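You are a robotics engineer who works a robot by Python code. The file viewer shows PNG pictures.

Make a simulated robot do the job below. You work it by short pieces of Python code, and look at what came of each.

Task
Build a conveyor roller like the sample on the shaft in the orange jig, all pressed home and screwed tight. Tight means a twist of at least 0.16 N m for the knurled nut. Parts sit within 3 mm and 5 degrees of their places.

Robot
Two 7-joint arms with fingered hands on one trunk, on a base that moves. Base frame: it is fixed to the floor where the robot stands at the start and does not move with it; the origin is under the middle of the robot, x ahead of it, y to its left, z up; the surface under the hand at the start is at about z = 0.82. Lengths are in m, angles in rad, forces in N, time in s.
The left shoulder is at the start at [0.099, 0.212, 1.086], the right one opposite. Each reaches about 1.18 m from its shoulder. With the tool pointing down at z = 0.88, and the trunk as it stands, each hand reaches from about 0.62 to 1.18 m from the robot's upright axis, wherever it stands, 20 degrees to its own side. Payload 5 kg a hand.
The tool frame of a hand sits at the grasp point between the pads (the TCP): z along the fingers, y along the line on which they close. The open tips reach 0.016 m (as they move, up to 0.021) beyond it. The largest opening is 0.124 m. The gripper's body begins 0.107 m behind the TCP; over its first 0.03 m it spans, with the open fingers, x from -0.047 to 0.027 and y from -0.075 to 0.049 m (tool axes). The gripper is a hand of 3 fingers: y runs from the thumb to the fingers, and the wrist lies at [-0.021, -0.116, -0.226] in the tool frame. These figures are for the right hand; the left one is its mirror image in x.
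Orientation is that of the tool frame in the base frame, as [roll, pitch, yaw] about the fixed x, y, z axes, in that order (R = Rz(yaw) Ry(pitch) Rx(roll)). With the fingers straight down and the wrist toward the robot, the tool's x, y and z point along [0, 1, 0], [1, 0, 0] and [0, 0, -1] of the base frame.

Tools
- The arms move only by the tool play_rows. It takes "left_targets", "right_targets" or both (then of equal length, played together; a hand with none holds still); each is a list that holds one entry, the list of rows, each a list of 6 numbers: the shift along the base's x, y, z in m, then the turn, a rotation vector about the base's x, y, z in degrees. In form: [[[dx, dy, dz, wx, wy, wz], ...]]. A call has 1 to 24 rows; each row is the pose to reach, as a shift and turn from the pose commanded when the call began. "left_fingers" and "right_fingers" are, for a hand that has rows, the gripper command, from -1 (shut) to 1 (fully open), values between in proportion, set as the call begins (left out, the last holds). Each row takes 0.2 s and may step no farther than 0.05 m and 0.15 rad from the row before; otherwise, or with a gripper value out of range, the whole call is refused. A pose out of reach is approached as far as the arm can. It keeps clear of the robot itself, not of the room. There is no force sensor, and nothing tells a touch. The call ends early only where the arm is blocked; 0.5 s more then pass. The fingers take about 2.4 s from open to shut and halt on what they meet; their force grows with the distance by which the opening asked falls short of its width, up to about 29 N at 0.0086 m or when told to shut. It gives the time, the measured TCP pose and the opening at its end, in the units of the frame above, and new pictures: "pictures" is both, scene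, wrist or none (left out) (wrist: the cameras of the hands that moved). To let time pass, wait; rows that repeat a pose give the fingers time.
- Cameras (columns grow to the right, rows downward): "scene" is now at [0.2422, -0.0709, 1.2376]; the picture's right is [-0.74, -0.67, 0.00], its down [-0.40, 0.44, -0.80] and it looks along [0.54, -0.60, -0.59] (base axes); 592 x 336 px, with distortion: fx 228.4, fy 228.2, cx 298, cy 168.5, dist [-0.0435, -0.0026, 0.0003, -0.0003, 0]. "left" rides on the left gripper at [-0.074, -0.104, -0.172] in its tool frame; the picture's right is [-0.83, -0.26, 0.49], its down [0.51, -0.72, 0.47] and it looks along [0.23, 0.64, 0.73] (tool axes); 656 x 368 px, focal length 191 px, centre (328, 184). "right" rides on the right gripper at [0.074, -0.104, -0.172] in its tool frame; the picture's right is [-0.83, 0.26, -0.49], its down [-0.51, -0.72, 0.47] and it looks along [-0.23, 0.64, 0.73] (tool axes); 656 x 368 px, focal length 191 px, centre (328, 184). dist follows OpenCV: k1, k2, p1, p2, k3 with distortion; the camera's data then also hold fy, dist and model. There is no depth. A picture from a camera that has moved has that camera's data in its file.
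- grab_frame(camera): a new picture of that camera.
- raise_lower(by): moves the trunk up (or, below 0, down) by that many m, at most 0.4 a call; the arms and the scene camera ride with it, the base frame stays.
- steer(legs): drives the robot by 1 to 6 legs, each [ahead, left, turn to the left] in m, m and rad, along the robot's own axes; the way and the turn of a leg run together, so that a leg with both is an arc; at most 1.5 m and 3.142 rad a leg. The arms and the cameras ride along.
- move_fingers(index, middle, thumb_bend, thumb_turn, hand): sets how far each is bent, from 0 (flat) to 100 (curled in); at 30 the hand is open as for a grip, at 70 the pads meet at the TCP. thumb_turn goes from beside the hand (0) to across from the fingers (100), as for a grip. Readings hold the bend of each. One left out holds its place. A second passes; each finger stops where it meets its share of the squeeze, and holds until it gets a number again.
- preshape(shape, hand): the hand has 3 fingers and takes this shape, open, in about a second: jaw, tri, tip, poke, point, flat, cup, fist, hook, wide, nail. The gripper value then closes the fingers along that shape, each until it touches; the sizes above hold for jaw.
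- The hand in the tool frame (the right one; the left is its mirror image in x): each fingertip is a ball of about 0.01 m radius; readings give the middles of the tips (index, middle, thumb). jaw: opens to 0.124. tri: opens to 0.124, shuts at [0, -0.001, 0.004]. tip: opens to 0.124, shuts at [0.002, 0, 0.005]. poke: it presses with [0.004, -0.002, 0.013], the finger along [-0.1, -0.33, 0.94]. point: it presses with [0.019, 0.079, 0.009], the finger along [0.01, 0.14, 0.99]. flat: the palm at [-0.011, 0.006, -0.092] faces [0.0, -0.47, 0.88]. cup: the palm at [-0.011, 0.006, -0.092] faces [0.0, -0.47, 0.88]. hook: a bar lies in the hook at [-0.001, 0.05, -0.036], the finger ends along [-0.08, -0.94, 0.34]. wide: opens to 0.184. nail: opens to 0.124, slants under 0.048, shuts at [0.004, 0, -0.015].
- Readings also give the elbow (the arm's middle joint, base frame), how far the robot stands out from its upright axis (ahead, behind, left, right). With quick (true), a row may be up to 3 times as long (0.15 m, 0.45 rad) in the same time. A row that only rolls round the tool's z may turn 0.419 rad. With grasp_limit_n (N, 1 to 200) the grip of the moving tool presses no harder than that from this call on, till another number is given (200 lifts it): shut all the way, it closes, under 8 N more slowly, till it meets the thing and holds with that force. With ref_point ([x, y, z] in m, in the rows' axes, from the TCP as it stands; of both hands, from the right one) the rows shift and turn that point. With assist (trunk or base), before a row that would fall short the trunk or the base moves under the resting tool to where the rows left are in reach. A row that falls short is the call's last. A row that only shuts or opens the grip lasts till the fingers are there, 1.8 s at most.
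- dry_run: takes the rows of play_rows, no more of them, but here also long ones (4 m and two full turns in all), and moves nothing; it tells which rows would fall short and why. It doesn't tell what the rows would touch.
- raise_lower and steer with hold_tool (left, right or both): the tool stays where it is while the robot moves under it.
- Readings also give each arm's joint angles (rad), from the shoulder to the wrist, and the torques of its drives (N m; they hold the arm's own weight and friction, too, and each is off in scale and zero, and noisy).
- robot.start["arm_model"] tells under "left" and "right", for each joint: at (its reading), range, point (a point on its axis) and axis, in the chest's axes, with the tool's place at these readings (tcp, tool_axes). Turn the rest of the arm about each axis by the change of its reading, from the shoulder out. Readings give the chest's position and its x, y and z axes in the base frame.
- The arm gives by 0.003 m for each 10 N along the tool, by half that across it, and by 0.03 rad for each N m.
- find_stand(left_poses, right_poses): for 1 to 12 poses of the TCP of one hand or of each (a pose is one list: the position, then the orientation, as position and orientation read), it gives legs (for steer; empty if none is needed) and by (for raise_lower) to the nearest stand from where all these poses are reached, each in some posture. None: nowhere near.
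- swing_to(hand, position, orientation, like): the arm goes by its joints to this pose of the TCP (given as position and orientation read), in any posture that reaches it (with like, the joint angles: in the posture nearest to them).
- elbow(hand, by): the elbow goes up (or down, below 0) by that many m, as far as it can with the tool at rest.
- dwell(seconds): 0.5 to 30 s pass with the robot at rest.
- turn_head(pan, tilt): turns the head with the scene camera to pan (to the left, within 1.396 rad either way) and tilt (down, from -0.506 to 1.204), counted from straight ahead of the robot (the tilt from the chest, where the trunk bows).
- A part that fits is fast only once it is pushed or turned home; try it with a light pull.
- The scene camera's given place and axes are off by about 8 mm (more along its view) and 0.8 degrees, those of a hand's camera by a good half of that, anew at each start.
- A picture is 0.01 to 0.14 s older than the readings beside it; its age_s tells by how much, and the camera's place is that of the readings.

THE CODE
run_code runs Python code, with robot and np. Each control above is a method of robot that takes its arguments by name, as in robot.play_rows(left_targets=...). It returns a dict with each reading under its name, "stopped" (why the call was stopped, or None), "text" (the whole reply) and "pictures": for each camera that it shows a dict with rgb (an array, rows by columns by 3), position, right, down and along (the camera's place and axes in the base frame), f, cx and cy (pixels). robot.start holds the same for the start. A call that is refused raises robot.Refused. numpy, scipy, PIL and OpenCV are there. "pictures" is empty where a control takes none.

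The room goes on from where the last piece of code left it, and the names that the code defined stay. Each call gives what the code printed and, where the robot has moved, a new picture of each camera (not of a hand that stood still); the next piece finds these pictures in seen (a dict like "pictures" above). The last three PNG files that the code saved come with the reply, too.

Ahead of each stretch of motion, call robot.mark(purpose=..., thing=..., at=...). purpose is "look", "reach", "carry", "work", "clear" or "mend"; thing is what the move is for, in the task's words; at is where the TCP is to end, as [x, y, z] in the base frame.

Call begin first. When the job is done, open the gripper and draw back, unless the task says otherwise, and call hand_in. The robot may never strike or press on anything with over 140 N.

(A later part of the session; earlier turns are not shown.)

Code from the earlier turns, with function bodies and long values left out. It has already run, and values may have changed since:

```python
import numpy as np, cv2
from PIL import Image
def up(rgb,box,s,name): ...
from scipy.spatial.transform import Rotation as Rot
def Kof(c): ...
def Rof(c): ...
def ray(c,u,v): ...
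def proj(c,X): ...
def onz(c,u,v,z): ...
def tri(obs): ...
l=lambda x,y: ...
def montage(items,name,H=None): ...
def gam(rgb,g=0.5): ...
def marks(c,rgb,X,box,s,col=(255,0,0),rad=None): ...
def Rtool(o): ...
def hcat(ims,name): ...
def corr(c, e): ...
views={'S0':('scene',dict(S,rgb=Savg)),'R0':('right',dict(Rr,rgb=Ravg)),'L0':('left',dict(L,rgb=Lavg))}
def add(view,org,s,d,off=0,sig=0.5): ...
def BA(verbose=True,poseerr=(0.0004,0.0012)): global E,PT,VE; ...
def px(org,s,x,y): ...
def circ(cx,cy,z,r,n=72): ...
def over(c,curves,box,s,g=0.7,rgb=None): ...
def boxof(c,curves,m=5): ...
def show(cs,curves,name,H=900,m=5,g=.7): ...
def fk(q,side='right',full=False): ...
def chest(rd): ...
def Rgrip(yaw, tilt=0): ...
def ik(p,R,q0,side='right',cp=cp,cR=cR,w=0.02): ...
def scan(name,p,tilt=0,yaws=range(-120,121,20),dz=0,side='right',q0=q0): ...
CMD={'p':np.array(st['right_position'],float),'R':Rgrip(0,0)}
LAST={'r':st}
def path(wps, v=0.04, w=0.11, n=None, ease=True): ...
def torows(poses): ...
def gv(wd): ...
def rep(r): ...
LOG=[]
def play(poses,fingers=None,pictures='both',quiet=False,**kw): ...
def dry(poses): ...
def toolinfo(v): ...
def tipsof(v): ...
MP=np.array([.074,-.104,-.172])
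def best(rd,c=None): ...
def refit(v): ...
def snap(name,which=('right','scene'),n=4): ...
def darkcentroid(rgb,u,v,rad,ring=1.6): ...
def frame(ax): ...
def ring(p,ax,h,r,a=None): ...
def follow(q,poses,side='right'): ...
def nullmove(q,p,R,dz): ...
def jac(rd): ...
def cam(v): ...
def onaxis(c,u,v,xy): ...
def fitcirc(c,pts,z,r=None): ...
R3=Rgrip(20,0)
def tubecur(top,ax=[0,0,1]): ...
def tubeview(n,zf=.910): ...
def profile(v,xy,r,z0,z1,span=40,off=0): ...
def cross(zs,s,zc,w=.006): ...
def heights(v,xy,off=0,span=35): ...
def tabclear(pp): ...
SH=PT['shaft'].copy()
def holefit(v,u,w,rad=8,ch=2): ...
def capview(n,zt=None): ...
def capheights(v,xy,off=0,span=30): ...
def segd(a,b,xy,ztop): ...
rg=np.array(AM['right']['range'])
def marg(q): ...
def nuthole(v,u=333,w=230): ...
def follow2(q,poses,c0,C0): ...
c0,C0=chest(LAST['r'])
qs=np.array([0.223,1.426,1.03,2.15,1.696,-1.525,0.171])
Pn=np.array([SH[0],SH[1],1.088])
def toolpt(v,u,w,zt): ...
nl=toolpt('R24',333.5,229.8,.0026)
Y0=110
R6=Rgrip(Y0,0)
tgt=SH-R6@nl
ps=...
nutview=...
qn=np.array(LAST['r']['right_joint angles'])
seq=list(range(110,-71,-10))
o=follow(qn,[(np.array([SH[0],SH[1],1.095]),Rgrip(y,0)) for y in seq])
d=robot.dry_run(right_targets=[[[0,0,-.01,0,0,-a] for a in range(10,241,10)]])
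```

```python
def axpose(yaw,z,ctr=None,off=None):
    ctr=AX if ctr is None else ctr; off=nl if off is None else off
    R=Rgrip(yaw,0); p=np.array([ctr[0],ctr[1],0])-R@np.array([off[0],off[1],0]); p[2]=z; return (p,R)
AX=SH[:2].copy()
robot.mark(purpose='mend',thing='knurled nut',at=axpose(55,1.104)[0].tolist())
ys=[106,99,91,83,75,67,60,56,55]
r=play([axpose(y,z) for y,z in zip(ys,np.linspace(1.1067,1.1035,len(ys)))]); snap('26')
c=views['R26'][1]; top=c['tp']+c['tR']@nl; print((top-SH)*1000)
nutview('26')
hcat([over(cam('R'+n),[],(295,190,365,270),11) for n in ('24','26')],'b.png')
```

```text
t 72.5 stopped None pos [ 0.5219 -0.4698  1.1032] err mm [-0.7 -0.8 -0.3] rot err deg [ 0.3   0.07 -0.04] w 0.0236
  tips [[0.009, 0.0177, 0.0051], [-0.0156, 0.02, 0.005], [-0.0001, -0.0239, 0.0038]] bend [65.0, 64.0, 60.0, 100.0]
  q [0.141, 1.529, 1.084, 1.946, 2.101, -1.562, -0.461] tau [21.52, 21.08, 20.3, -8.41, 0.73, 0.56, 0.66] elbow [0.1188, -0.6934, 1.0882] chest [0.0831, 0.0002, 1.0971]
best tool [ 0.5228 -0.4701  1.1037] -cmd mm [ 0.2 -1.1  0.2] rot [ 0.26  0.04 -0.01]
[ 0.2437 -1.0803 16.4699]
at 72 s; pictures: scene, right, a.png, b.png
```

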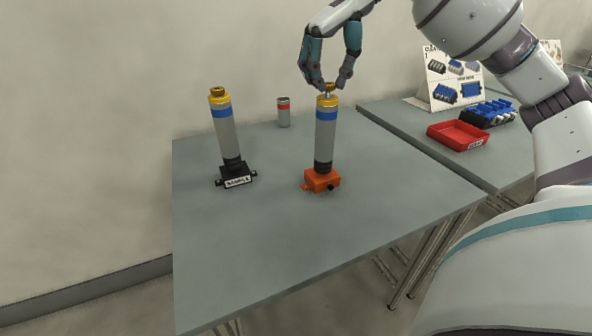

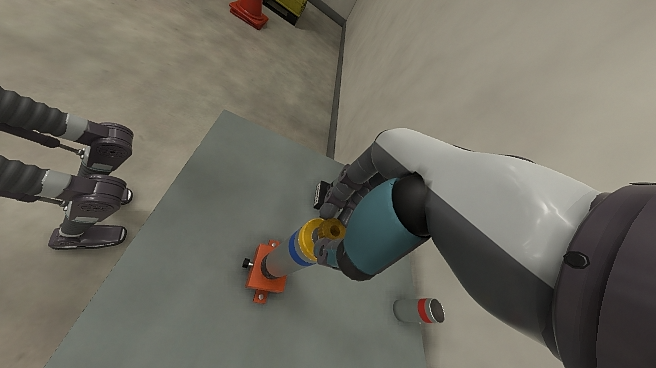

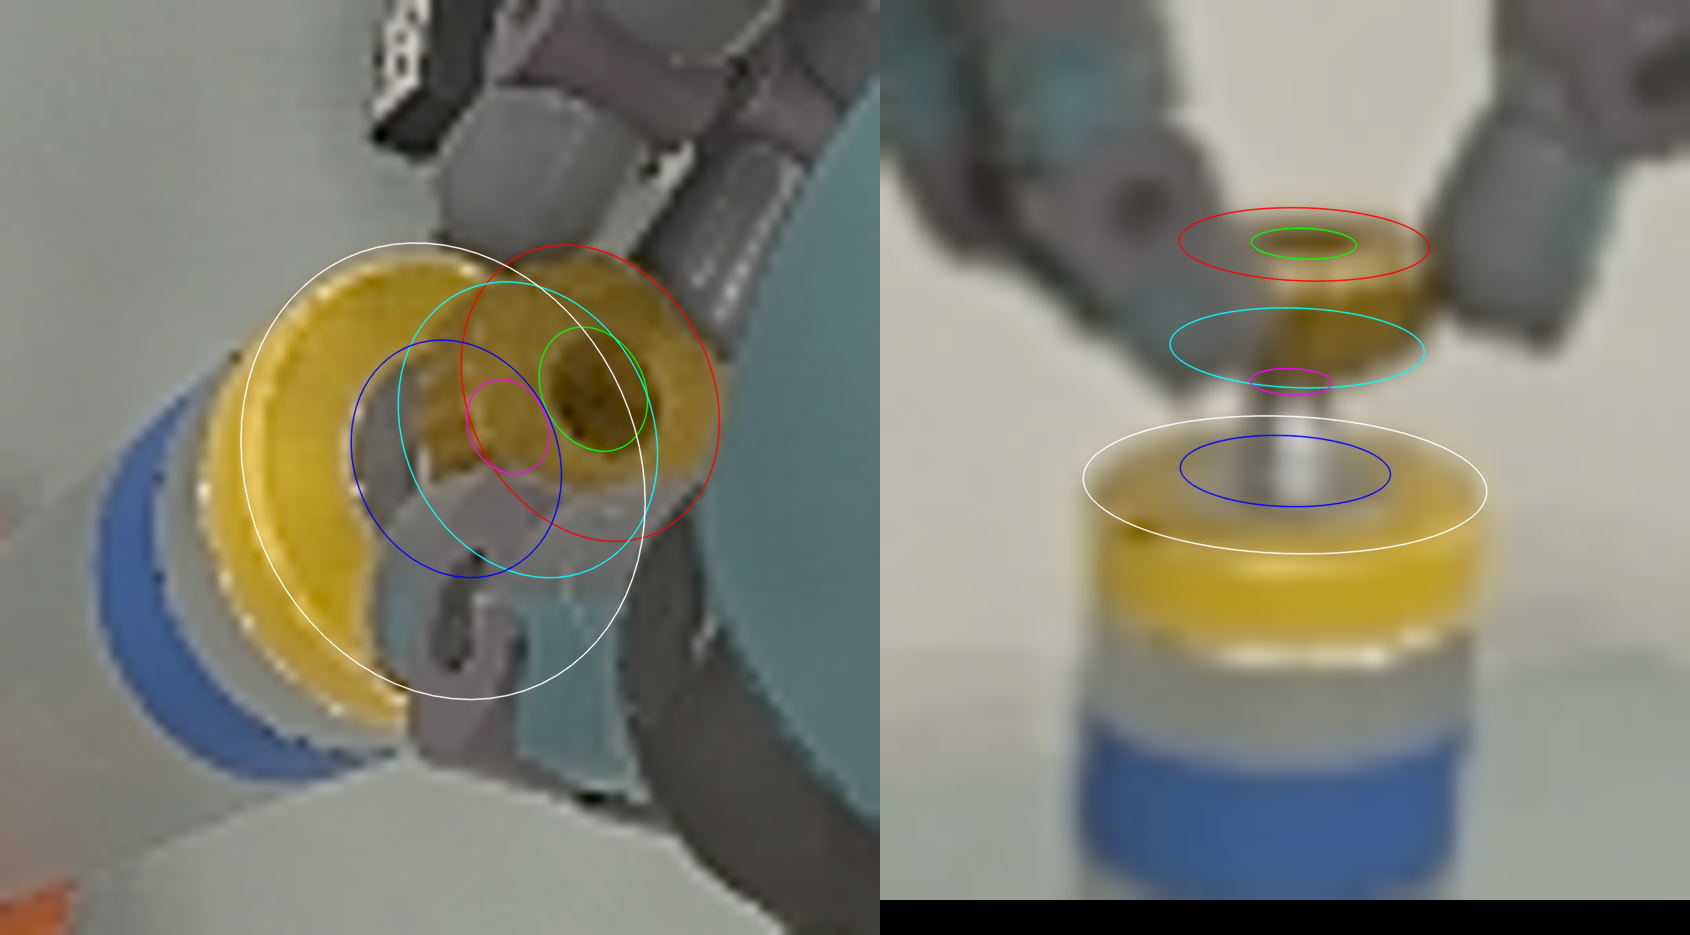

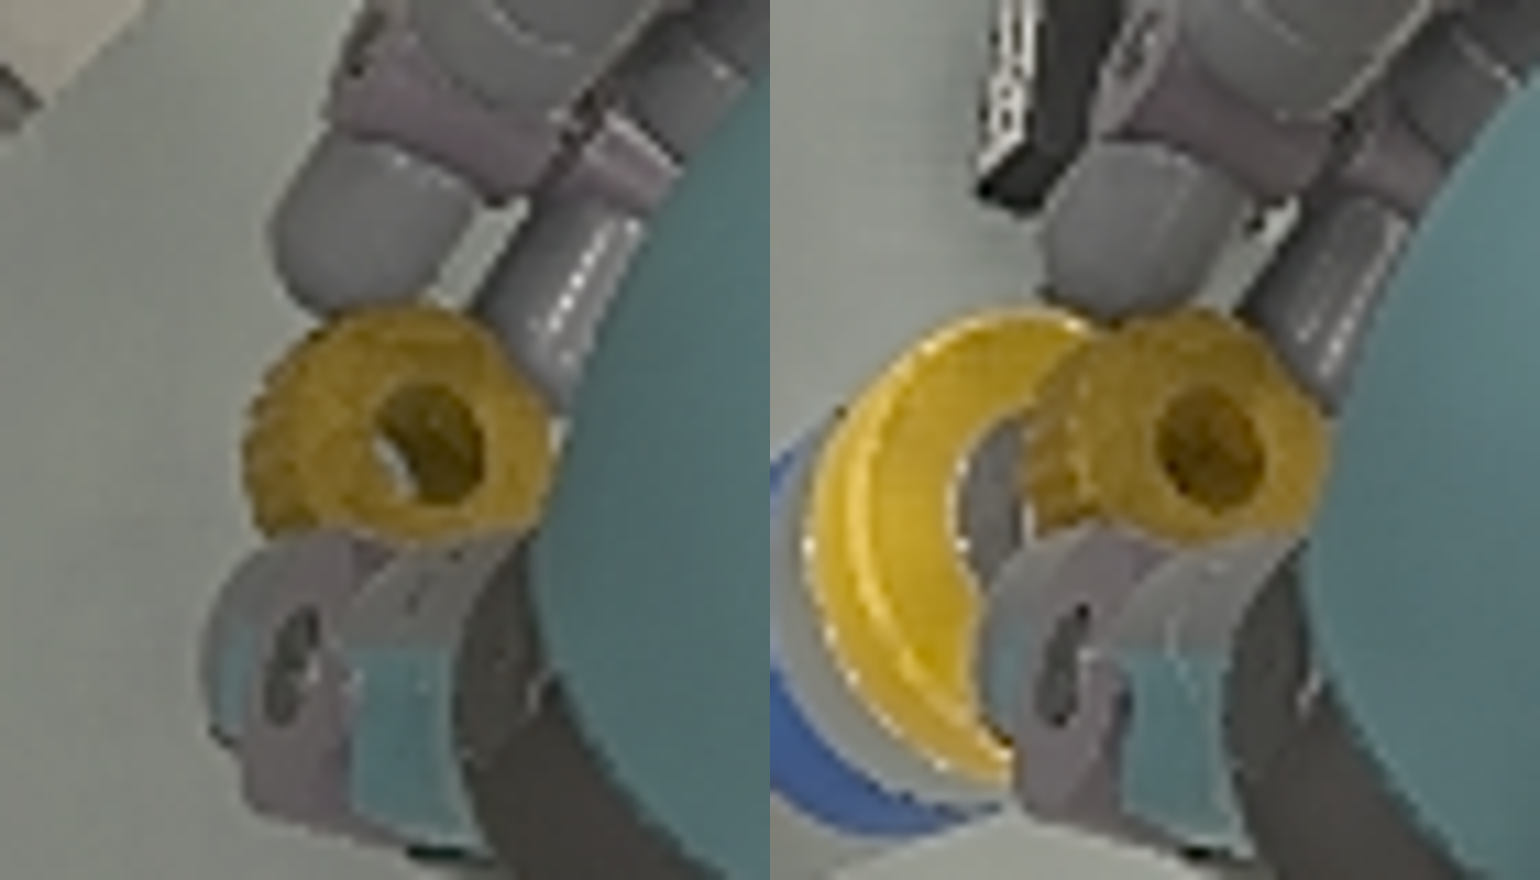

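```python
c=cam('R26')
pts_=['jFL','jFR','jBR','jBL','jsL','jsR','red']
hcat([over(c,[np.array([PT[k]]) for k in pts_],(238,232,298,310),12),over(c,[np.array([PT['red']])],(388,290,452,330),10)],'a.png')
hcat([over(c,[],(292,208,352,256),18),over(cam('S26'),[],(315,76,342,104),28)],'b.png')
```

```text
at 72 s; pictures: a.png, b.png
```

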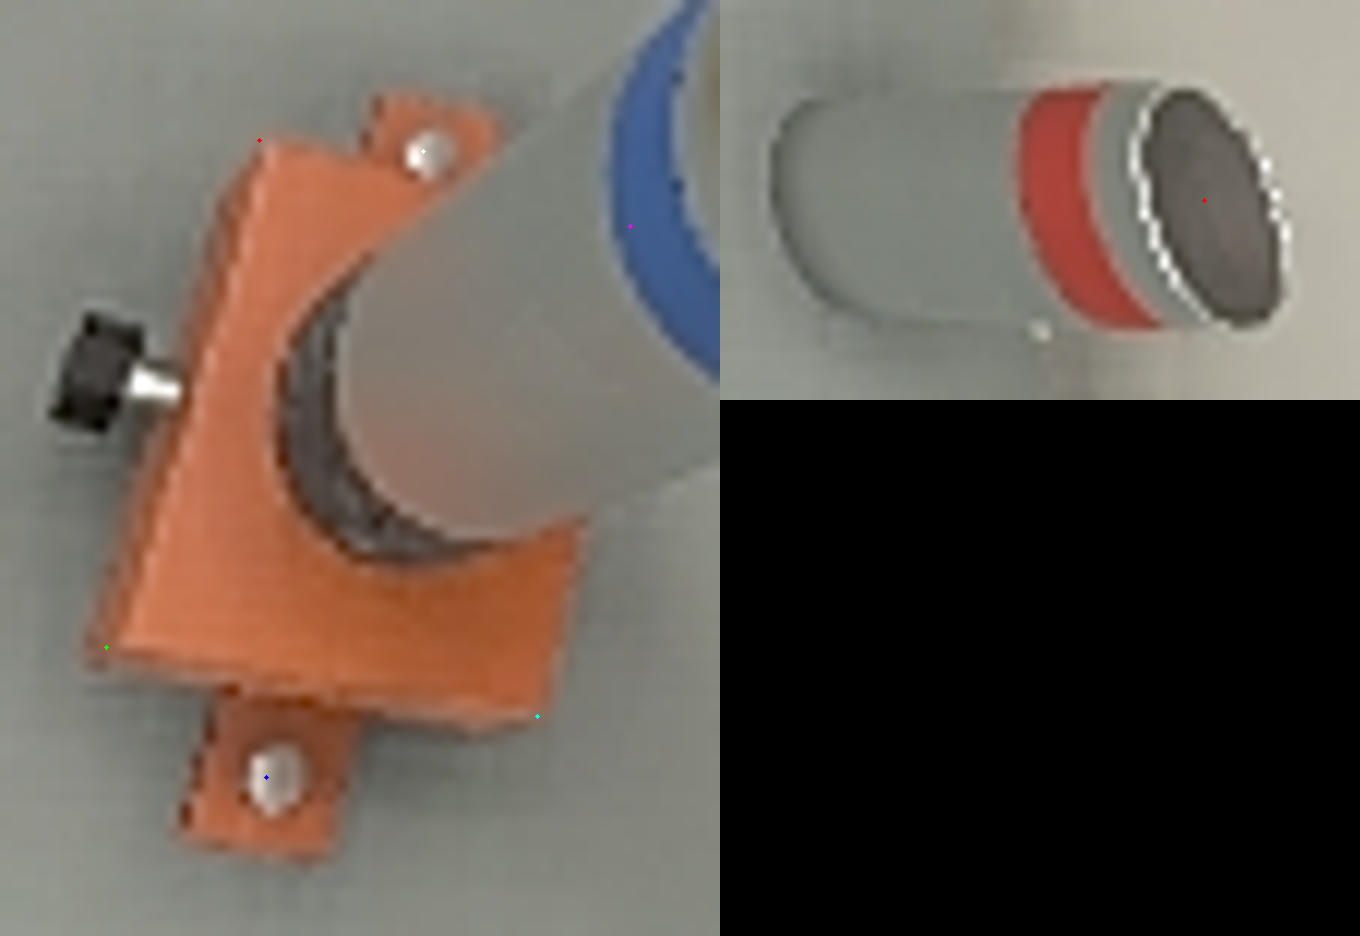

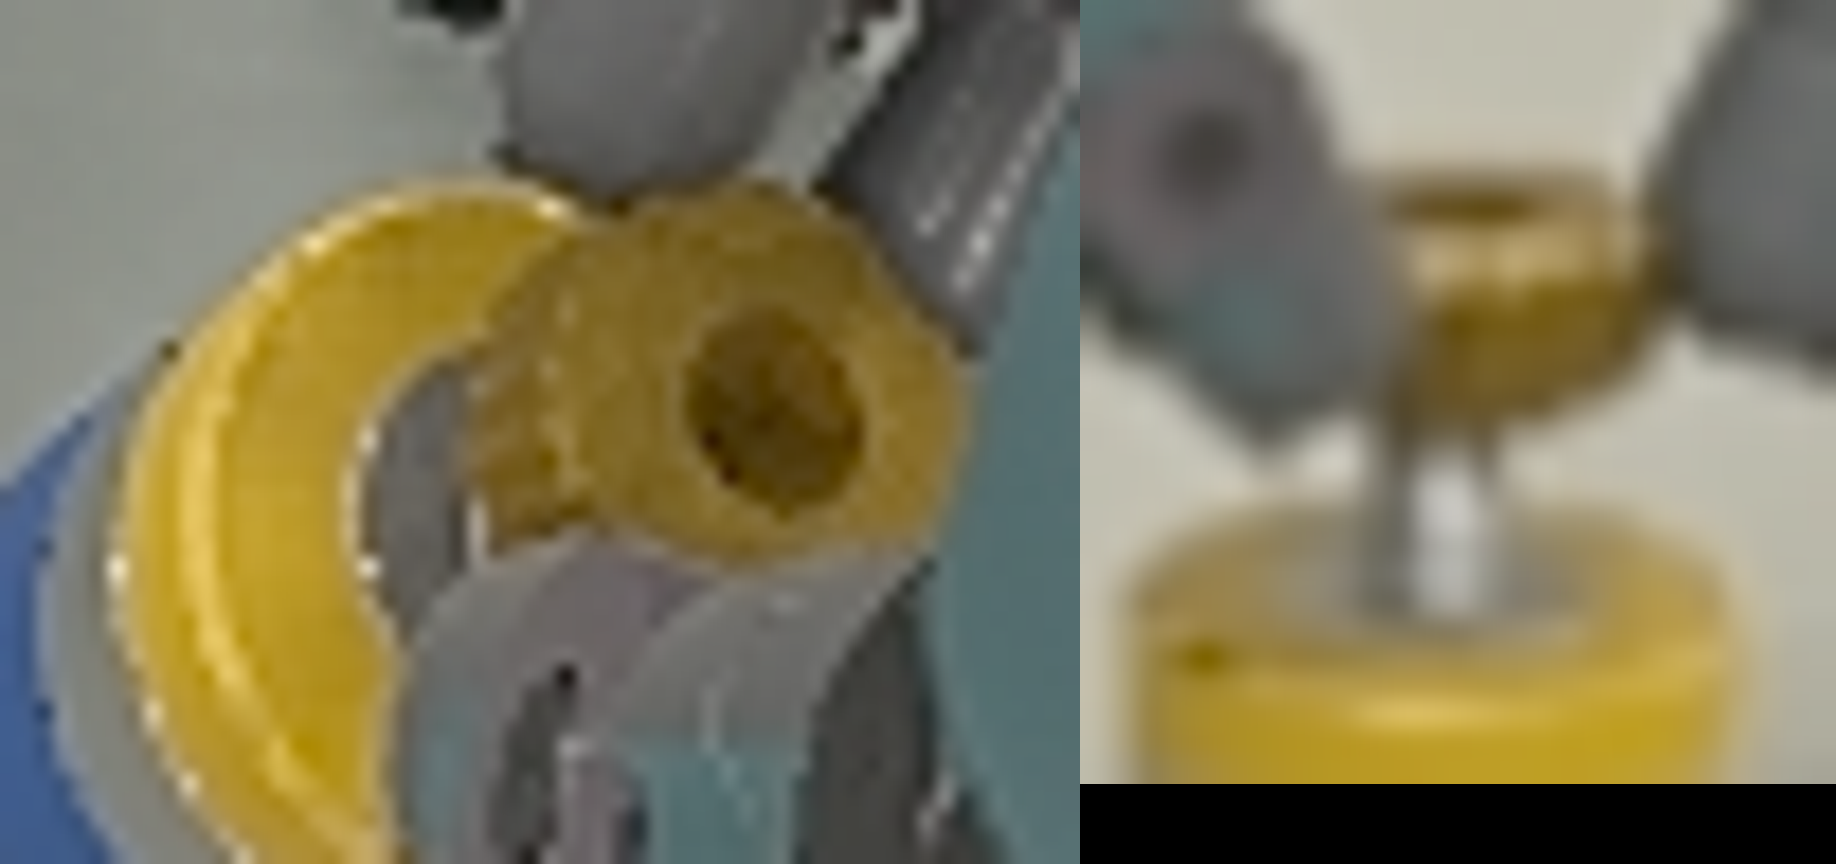

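```python
add('R26',(238,232),12,{'jFL':(264,138),'jFR':(115,652),'jBR':(548,716),'jsL':(430,153),'jsR':(276,777)},sig=.4)
add('R26',(388,290),10,{'red':(1211,205)},720,sig=.6)
BA(False); SH=PT['shaft'].copy(); print(SH,E['right'],VE['R26'])
c=cam('R26'); t=views['R26'][1]
hu=px((292,208),18,774,412); su=px((315,76),28,1470-1080,203)
# reference the scene view on the shaft itself
ds=np.array(px((315,76),28,1435-1080,520))[0]-proj(cam('S26'),[SH[0],SH[1],1.079])[0,0]; print('scene shift',ds)
top,res_=tri([(c,*hu),(cam('S26'),su[0]-ds,su[1]-.3)]); print(top,res_,(top-SH)*1000)
ringp=[px((292,208),18,x,y) for x,y in [(455,350),(400,385),(367,440),(350,500),(365,568),(392,625)]]
print('cap ring',fitcirc(c,ringp,1.0735,.013)[0][:2]-SH[:2])
rimp=[px((292,208),18,x,y) for x,y in [(550,205),(420,195),(315,243),(235,330),(195,450),(200,580),(235,690),(290,770)]]
print('cap rim',fitcirc(c,rimp,1.0715)[0]-np.r_[SH[:2],0])
nl=t['tR'].T@(top-t['tp']); print('nut in tool',nl)
for z in (1.100,1.101,1.102): print(z,(onz(c,*hu,z)-SH)*1000)
```

```text
[ 0.5266 -0.4731  1.0843] [-0.001  -0.0009  0.0023  0.0052  0.0064 -0.0026] [-0.0002 -0.     -0.      0.0001 -0.0007  0.0002]
scene shift 0.0333070187734279
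[ 0.5263 -0.4748  1.1022] [[0.1, -0.0], [0.0, 0.0]] [-0.3431 -1.6183 17.8944]
cap ring [-0.0014 -0.0006]
cap rim [-0.0011 -0.0002  0.0238]
nut in tool [-0.0055 -0.0019  0.0015]
1.1 [ 1.124  -1.1871 15.7402]
1.101 [ 0.4063 -1.401  16.7402]
1.102 [-0.3113 -1.6149 17.7402]
at 72 s; pictures: none, as the robot has not moved
```

```python
snap('26',n=12)
def enh(v,box,s):
    x0,y0,x1,y1=box; a=views[v][1]['rgb'][y0:y1,x0:x1].astype(float)
    a=np.clip(a/np.percentile(a[...,0],80)*200,0,255).astype(np.uint8)
    return np.array(Image.fromarray(a).resize(((x1-x0)*s,(y1-y0)*s),Image.BICUBIC))
def drawn(v,top,ax,box,s,im=None):
    im=enh(v,box,s); c=cam(v)
    for h,r_,col in ((0,.0150,(255,0,0)),(0,.0060,(0,255,0)),(-.0120,.0152,(0,255,255))):
        p=(proj(c,ring(top,ax,h,r_))-box[:2]+.5)*s-.5
        for q_ in p[::2]: cv2.circle(im,tuple(np.round(q_).astype(int).tolist()),1,col,-1)
    return im
t23=onz(cam('R23'),333.1,230.4,.8346)
top=onz(cam('R26'),*hu,1.1015)
hcat([drawn('R23',t23,[0,0,1],(312,212,352,248),20),drawn('R26',top,[0,0,1],(312,212,352,248),20)],'a.png')
ty=views['R26'][1]['tR'][:,1]
hcat([drawn('S26',top+[0,0,0],np.array([0,0,1])+ty*np.tan(np.radians(a)),(317,78,341,98),22) for a in (0,4,8)],'b.png')
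hcat([drawn('R26',top,np.array([0,0,1])+ty*np.tan(np.radians(a)),(312,212,352,248),20) for a in (4,8)],'c.png')
```

```text
best tool [ 0.5228 -0.4701  1.1037] -cmd mm [ 0.2 -1.1  0.2] rot [ 0.26  0.04 -0.01]
at 72 s; pictures: a.png, b.png, c.png
```

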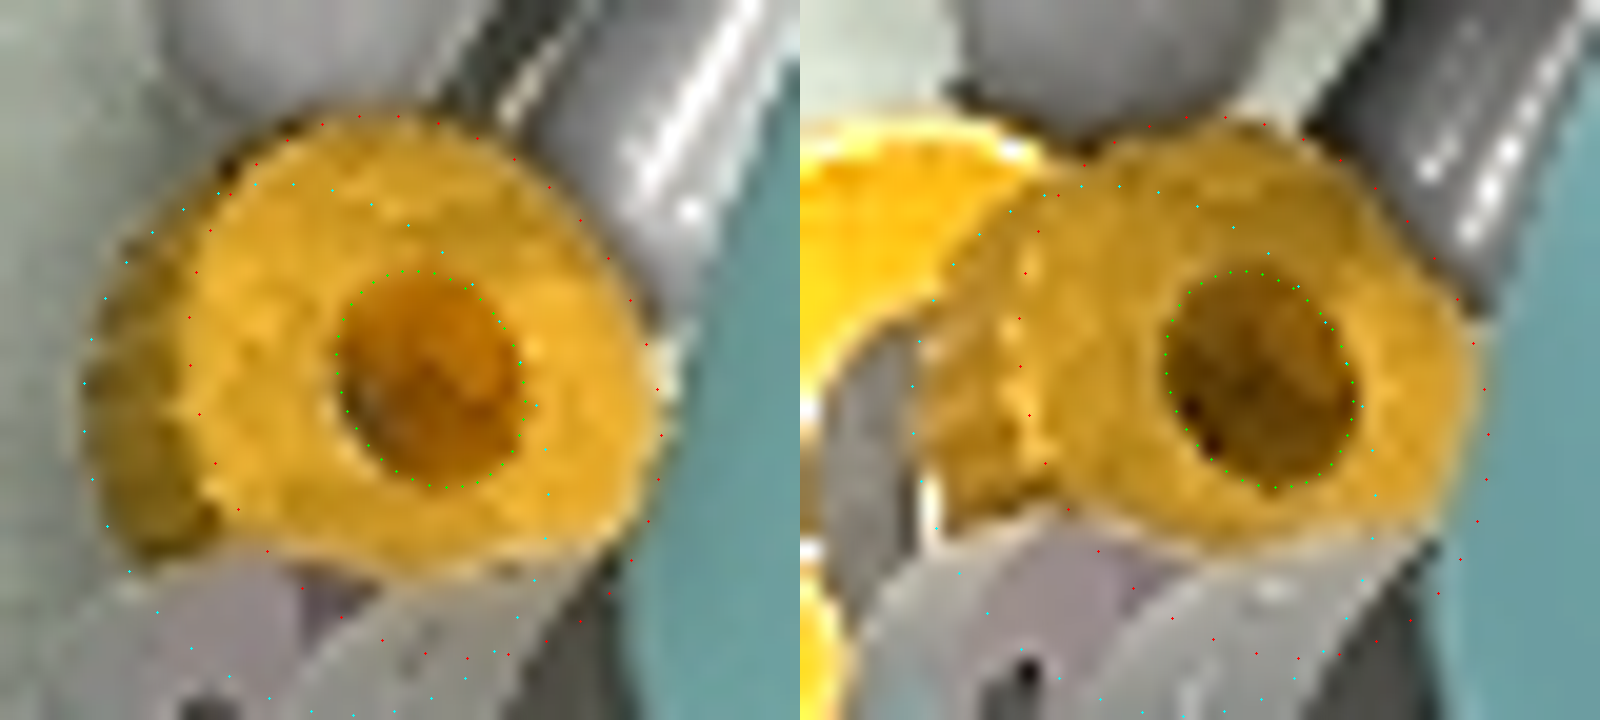

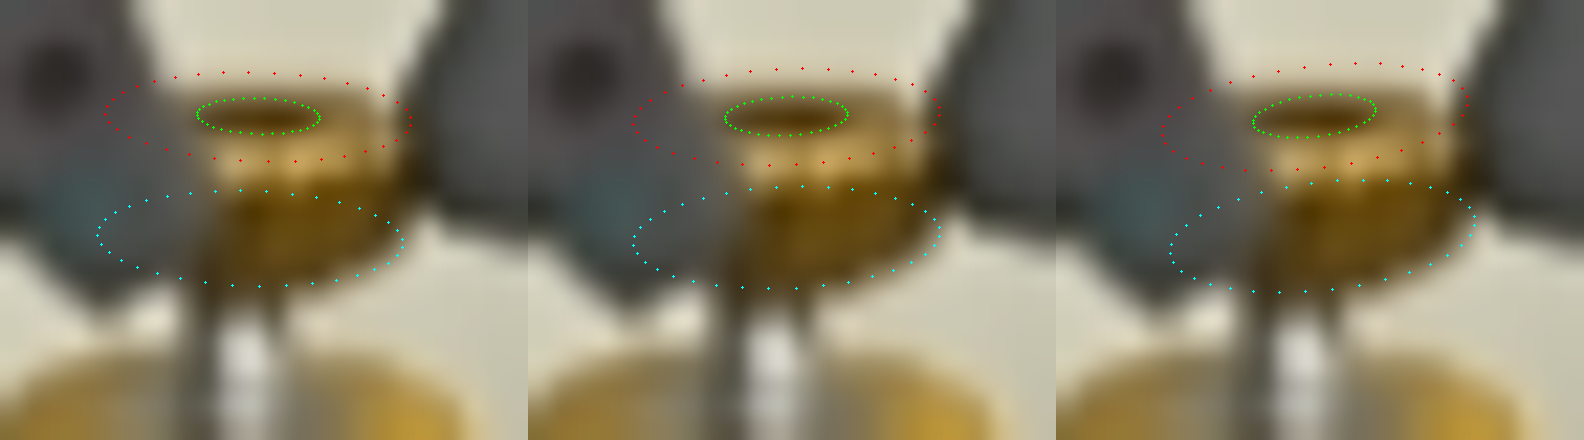

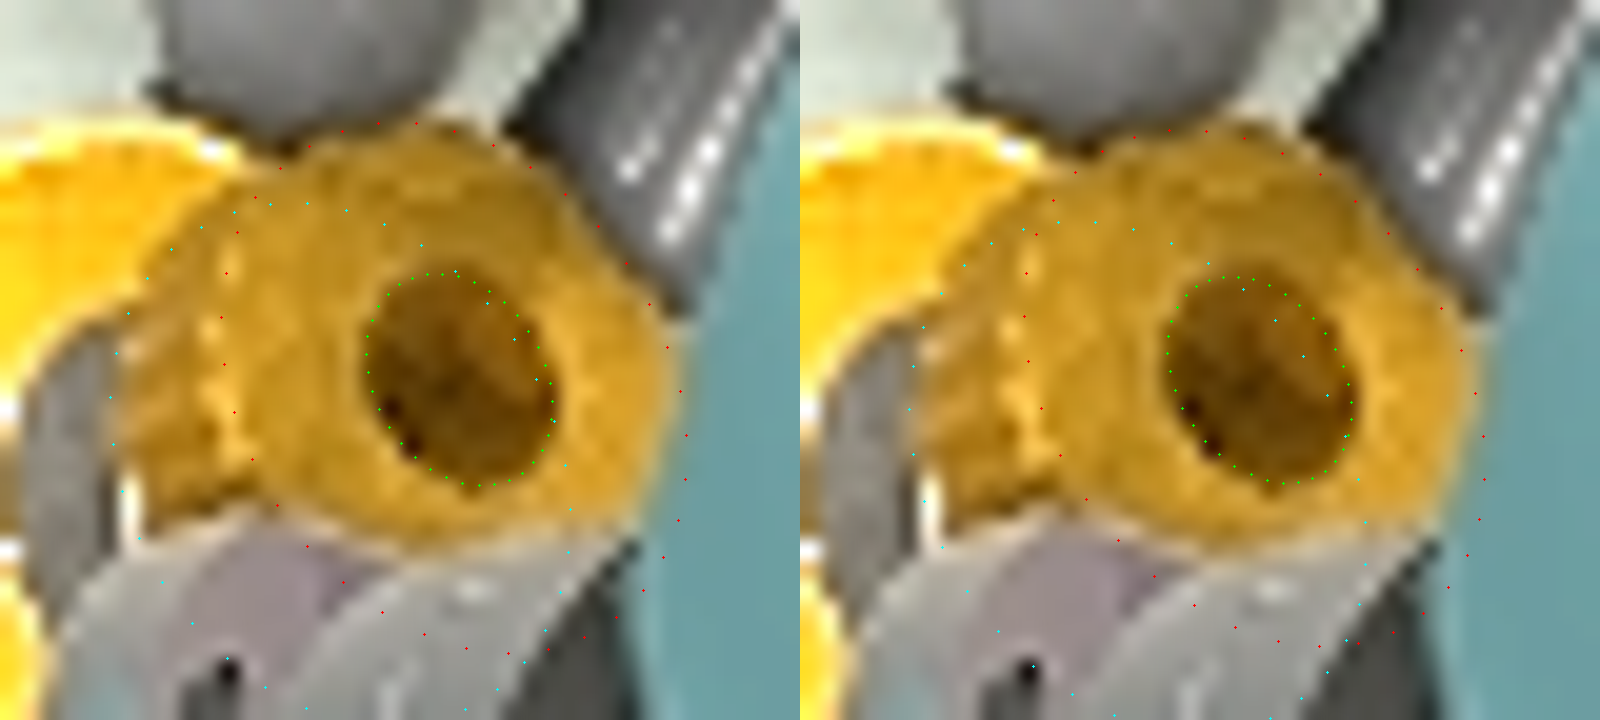

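```python
robot.mark(purpose='carry',thing='knurled nut',at=axpose(55,1.096)[0].tolist())
R7_=CMD['R']; p1=CMD['p']+[-.0003,.0013,0]
r=play([([p1[0],p1[1],z],R7_) for z in (1.1025,1.101,1.0995,1.098,1.0965,1.095)]); snap('27',n=8)
def nutpic(ns,name='a.png'):
    top_=[enh('R'+n,(300,200,356,256),10) for n in ns]; bot=[over(cam('S'+n),[circ(*SH[:2],1.0843,.005),np.array([[SH[0],SH[1],1.1]])],(311,76,346,108),16) for n in ns]
    Image.fromarray(np.vstack([np.hstack(top_),np.hstack(bot)])).save(name)
nutpic(['26','27'])
```

```text
t 74.0 stopped None pos [ 0.5219 -0.4684  1.0966] err mm [-0.4 -0.7  1.6] rot err deg [ 0.07 -0.05  0.13] w 0.0238
  tips [[0.0081, 0.0175, 0.0044], [-0.0156, 0.02, 0.005], [0.0017, -0.0249, 0.0025]] bend [66.0, 64.0, 60.0, 100.0]
  q [0.138, 1.52, 1.077, 1.96, 2.091, -1.553, -0.464] tau [19.55, 20.84, 19.2, -8.79, 0.68, 0.26, 0.59] elbow [0.1194, -0.6915, 1.0858] chest [0.0828, 0.0002, 1.0971]
best tool [ 0.5222 -0.468   1.0964] -cmd mm [-0.1 -0.4  1.4] rot [ 0.09 -0.09  0.11]
at 74 s; pictures: scene, right, a.png
```

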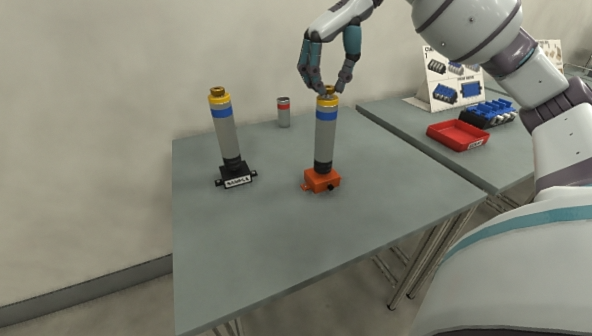

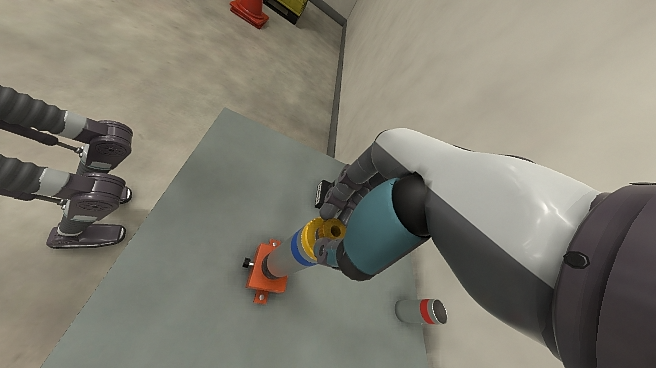

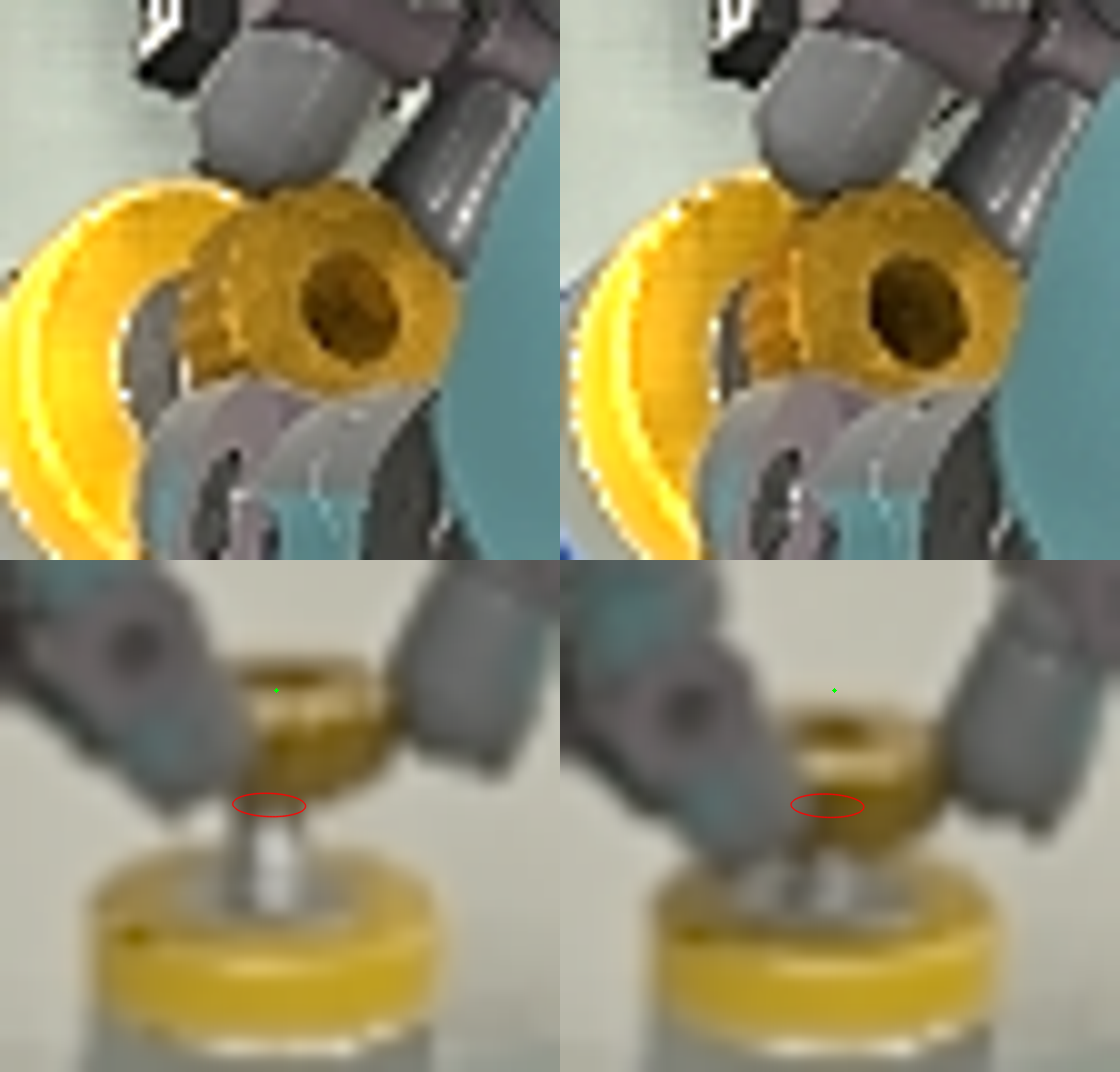

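```python
from scipy.optimize import lsq_linear
def follow3(q,poses,m=.05):
    c0,C0=chest(LAST['r']); out=[]
    for p,R in poses:
        for it in range(10):
            a,B,pts,axs=fk(q,'right',True)
            e=np.concatenate([C0.T@(p-c0)-a,Rot.from_matrix(C0.T@R@B.T).as_rotvec()])
            J=np.array([np.concatenate([np.cross(axs[i],a-pts[i]),axs[i]]) for i in range(7)]).T
            s=lsq_linear(np.vstack([J,.003*np.eye(7)]),np.r_[e,np.zeros(7)],bounds=(np.maximum(rg[:,0]+m-q,-.15),np.minimum(np.maximum(rg[:,1]-m-q,1e-9),.15)))
            q=q+s.x
        out.append((q.copy(),c0+pts@C0.T,np.linalg.norm(e)))
    return out
qn=np.array(LAST['r']['right_joint angles'])
seq=list(range(55,-131,-5))+list(range(-125,56,5))
o=follow3(qn,[axpose(y,1.095) for y in seq])
for y,(q_,pp,e) in list(zip(seq,o))[::3]:
    cpos=axpose(y,1.095)[0]+Rgrip(y,0)@MP; a,b=pp[5],pp[4]; u=(b-a)/np.linalg.norm(b-a); s=(cpos-a)@u
    print(y,np.round(q_,2),'elbow',np.round(pp[3],2),'e %.4f'%e,'table %.2f'%tabclear(pp),'roller %.2f'%segd(pp[3],pp[5],SH[:2],1.09),'cam %.2f %.2f'%(s,np.linalg.norm(cpos-a-s*u)))
```

```text
55 [ 0.14  1.52  1.08  1.96  2.09 -1.55 -0.46] elbow [ 0.12 -0.69  1.08] e 0.0000 table 0.27 roller 0.25 cam 0.06 0.09
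40 [ 0.15  1.48  1.11  2.03  1.94 -1.52 -0.19] elbow [ 0.11 -0.69  1.07] e 0.0000 table 0.25 roller 0.25 cam 0.04 0.10
25 [ 0.15  1.47  1.13  2.1   1.79 -1.53  0.09] elbow [ 0.1  -0.69  1.06] e 0.0000 table 0.25 roller 0.25 cam 0.01 0.11
10 [ 0.15  1.47  1.15  2.17  1.64 -1.57  0.37] elbow [ 0.1  -0.69  1.06] e 0.0000 table 0.25 roller 0.25 cam -0.01 0.11
-5 [ 0.14  1.49  1.16  2.22  1.51 -1.64  0.65] elbow [ 0.11 -0.69  1.07] e 0.0000 table 0.26 roller 0.25 cam -0.04 0.10
-20 [ 0.13  1.54  1.15  2.26  1.42 -1.73  0.92] elbow [ 0.12 -0.69  1.09] e 0.0000 table 0.28 roller 0.25 cam -0.05 0.10
-35 [ 0.12  1.6   1.14  2.28  1.35 -1.84  1.2 ] elbow [ 0.13 -0.69  1.12] e 0.0000 table 0.30 roller 0.25 cam -0.06 0.09
-50 [ 0.17  1.67  1.04  2.27  1.34 -1.95  1.47] elbow [ 0.15 -0.68  1.15] e 0.0000 table 0.33 roller 0.24 cam -0.07 0.09
-65 [ 0.5   1.82  0.61  2.25  1.42 -1.95  1.76] elbow [ 0.15 -0.67  1.22] e 0.0000 table 0.40 roller 0.25 cam -0.07 0.08
-80 [ 0.52  1.96  0.5   2.2   1.54 -1.96  2.03] elbow [ 0.15 -0.65  1.28] e 0.0000 table 0.46 roller 0.25 cam -0.07 0.08
-95 [ 0.51  2.09  0.43  2.14  1.67 -1.96  2.28] elbow [ 0.16 -0.62  1.33] e 0.0000 table 0.50 roller 0.25 cam -0.06 0.09
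-110 [ 0.48  2.19  0.37  2.08  1.81 -1.96  2.5 ] elbow [ 0.18 -0.59  1.36] e 0.0000 table 0.50 roller 0.25 cam -0.05 0.10
-125 [ 0.45  2.26  0.32  2.    1.96 -1.96  2.7 ] elbow [ 0.19 -0.57  1.39] e 0.0000 table 0.50 roller 0.25 cam -0.04 0.10
-120 [ 0.47  2.25  0.32  2.03  1.92 -1.94  2.63] elbow [ 0.18 -0.58  1.39] e 0.0000 table 0.50 roller 0.25 cam -0.04 0.10
-105 [ 0.51  2.2   0.34  2.1   1.79 -1.91  2.42] elbow [ 0.17 -0.59  1.37] e 0.0000 table 0.50 roller 0.25 cam -0.06 0.09
-90 [ 0.58  2.13  0.34  2.16  1.66 -1.87  2.19] elbow [ 0.15 -0.61  1.35] e 0.0000 table 0.50 roller 0.25 cam -0.07 0.08
-75 [ 0.66  2.04  0.33  2.22  1.56 -1.82  1.95] elbow [ 0.13 -0.63  1.31] e 0.0000 table 0.49 roller 0.26 cam -0.08 0.07
-60 [ 0.75  1.92  0.3   2.26  1.47 -1.77  1.7 ] elbow [ 0.11 -0.66  1.26] e 0.0000 table 0.45 roller 0.26 cam -0.09 0.07
-45 [ 0.87  1.79  0.27  2.28  1.42 -1.75  1.42] elbow [ 0.11 -0.68  1.2 ] e 0.0000 table 0.39 roller 0.26 cam -0.08 0.07
-30 [ 1.01  1.59  0.24  2.27  1.38 -1.79  1.11] elbow [ 0.12 -0.69  1.12] e 0.0000 table 0.30 roller 0.25 cam -0.06 0.09
-15 [ 1.05  1.4   0.33  2.25  1.38 -1.85  0.81] elbow [ 0.16 -0.69  1.04] e 0.0000 table 0.22 roller 0.24 cam -0.04 0.10
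0 [ 1.04  1.31  0.39  2.21  1.45 -1.84  0.54] elbow [ 0.17 -0.68  1.  ] e 0.0000 table 0.18 roller 0.24 cam -0.02 0.11
15 [ 1.05  1.26  0.41  2.15  1.56 -1.82  0.29] elbow [ 0.18 -0.67  0.98] e 0.0000 table 0.16 roller 0.24 cam 0.01 0.11
30 [ 1.09  1.24  0.39  2.08  1.69 -1.82  0.05] elbow [ 0.19 -0.67  0.97] e 0.0000 table 0.15 roller 0.23 cam 0.03 0.11
45 [ 1.14  1.23  0.33  2.01  1.82 -1.84 -0.18] elbow [ 0.2  -0.67  0.97] e 0.0000 table 0.15 roller 0.23 cam 0.05 0.10
at 74 s; pictures: none, as the robot has not moved
```

```python
nl=np.array([-.0061,-.002,.002]); AX=(CMD['p']+CMD['R']@nl)[:2]; print(AX,SH)
robot.mark(purpose='work',thing='knurled nut',at=axpose(-45,1.093)[0].tolist())
ys=[52,46,39,31,23,15,7,-1,-9,-17,-25,-33,-40,-44,-45]
zs=np.interp(ys[::-1],[-45,39,55],[1.0928,1.0937,1.095])[::-1]
r=play([axpose(y,z) for y,z in zip(ys,zs)]); snap('28',n=8)
nutpic(['27','28'])
```

```text
[ 0.5261 -0.4728] [ 0.5266 -0.4731  1.0843]
t 77.4 stopped None pos [ 0.5314 -0.4691  1.0947] err mm [-0.5  0.8  1.9] rot err deg [ 0.14 -0.27 -0.14] w 0.0237
  tips [[0.0089, 0.0167, 0.0042], [-0.0153, 0.019, 0.0035], [-0.0002, -0.024, 0.003]] bend [67.0, 64.0, 60.0, 100.0]
  q [0.108, 1.646, 1.114, 2.278, 1.335, -1.918, 1.386] tau [18.44, 16.21, 17.08, -11.65, -1.55, -1.25, 0.41] elbow [0.1484, -0.6858, 1.1382] chest [0.083, 0.0012, 1.0984]
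best tool [ 0.5323 -0.4686  1.0949] -cmd mm [0.5 1.3 2.1] rot [ 0.14 -0.26 -0.12]
at 77 s; pictures: scene, right, a.png
```

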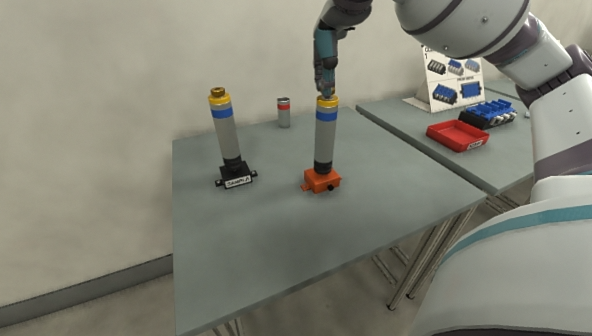

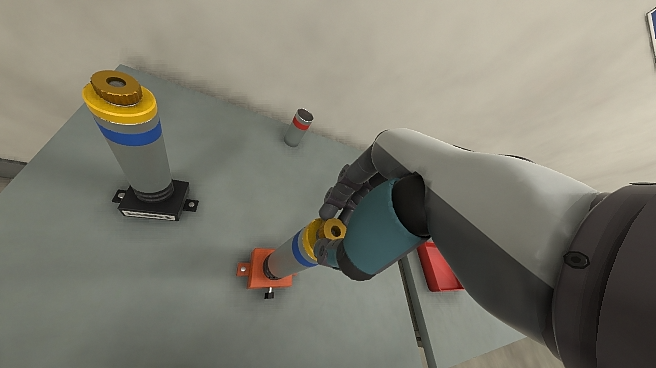

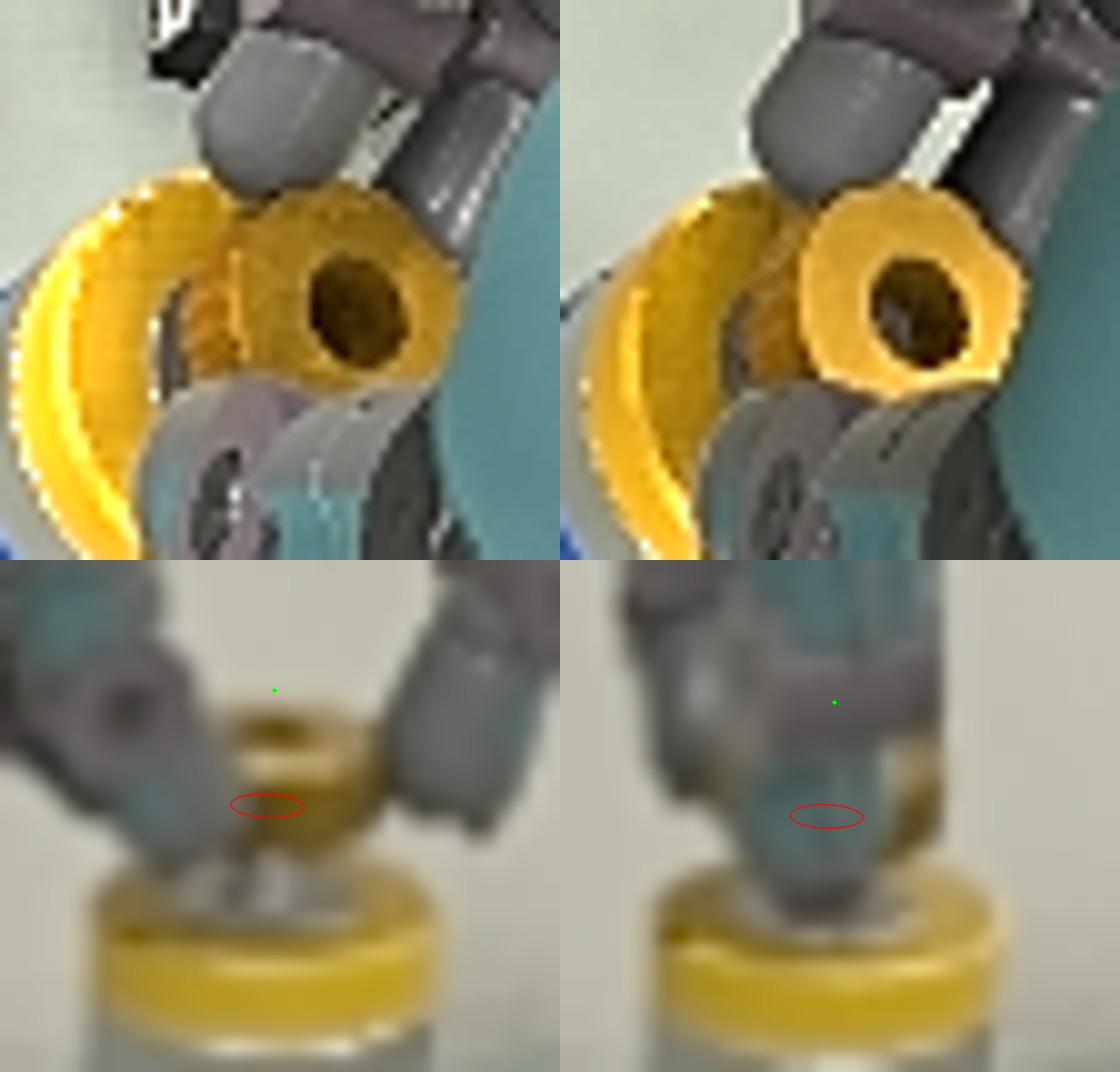

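```python
def yawnow(): return np.degrees(np.arctan2(CMD['R'][1,1],CMD['R'][0,1]))
def turnrows(y0,y1,step):
    n=int(np.ceil(abs(y1-y0)/step))+1; sp=np.ones(n); sp[0]=.5; sp[-1]=.5
    return y0+(y1-y0)*np.cumsum(sp)/sp.sum()
def playax(ys,zs,ctr,off,fingers=None,pictures='none',**kw):
    # rows about the nut's axis
    ref=CMD['R']@np.array([off[0],off[1],0]); P0=CMD['p']+ref; y0=yawnow()
    rows=[[float(ctr[0]-P0[0]),float(ctr[1]-P0[1]),float(z-P0[2]),0.,0.,float(y-y0)] for y,z in zip(ys,zs)]
    a=dict(right_targets=[rows],ref_point=ref.tolist(),pictures=pictures,**kw)
    if fingers is not None: a['right_fingers']=fingers
    r=robot.play_rows(**a)
    CMD['p'],CMD['R']=axpose(ys[-1],zs[-1],ctr,off); LAST['r']=r; LOG.append((CMD['p'].copy(),CMD['R'].copy(),r))
    if r['stopped']: print('STOPPED',r['text'])
    rep(r); return r
nl=np.array([-.005,-.002,.002]); AX=np.array([.5263,-.4729])
robot.mark(purpose='reach',thing='knurled nut',at=axpose(62,1.0945)[0].tolist())
ys=[-45,-45,-45]+list(turnrows(-45,62,14)); zs=[1.0938,1.0945,1.0945]+[1.0945]*(len(ys)-3)
try:
    r=playax(ys,zs,AX,nl,gv(.044))
except robot.Refused as e:
    print('refused',e)
snap('29',n=8); nutpic(['27','29'])
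```

```text
t 80.2 stopped None pos [ 0.5234 -0.469   1.0959] err mm [ 0.6 -0.2  1.4] rot err deg [ 0.07 -0.43  0.24] w 0.0453
  tips [[0.0077, 0.0318, 0.0052], [-0.0164, 0.0309, 0.0038], [-0.0004, -0.0333, 0.0035]] bend [56.0, 56.0, 55.0, 100.0]
  q [0.131, 1.538, 1.047, 1.929, 2.15, -1.567, -0.597] tau [21.32, 20.68, 20.36, -8.49, 0.63, 0.45, 0.63] elbow [0.1219, -0.6922, 1.0938] chest [0.0817, 0.0002, 1.1015]
best tool [ 0.5234 -0.4694  1.0953] -cmd mm [ 0.6 -0.6  0.8] rot [ 0.05 -0.36  0.19]
at 80 s; pictures: scene, right, a.png
```

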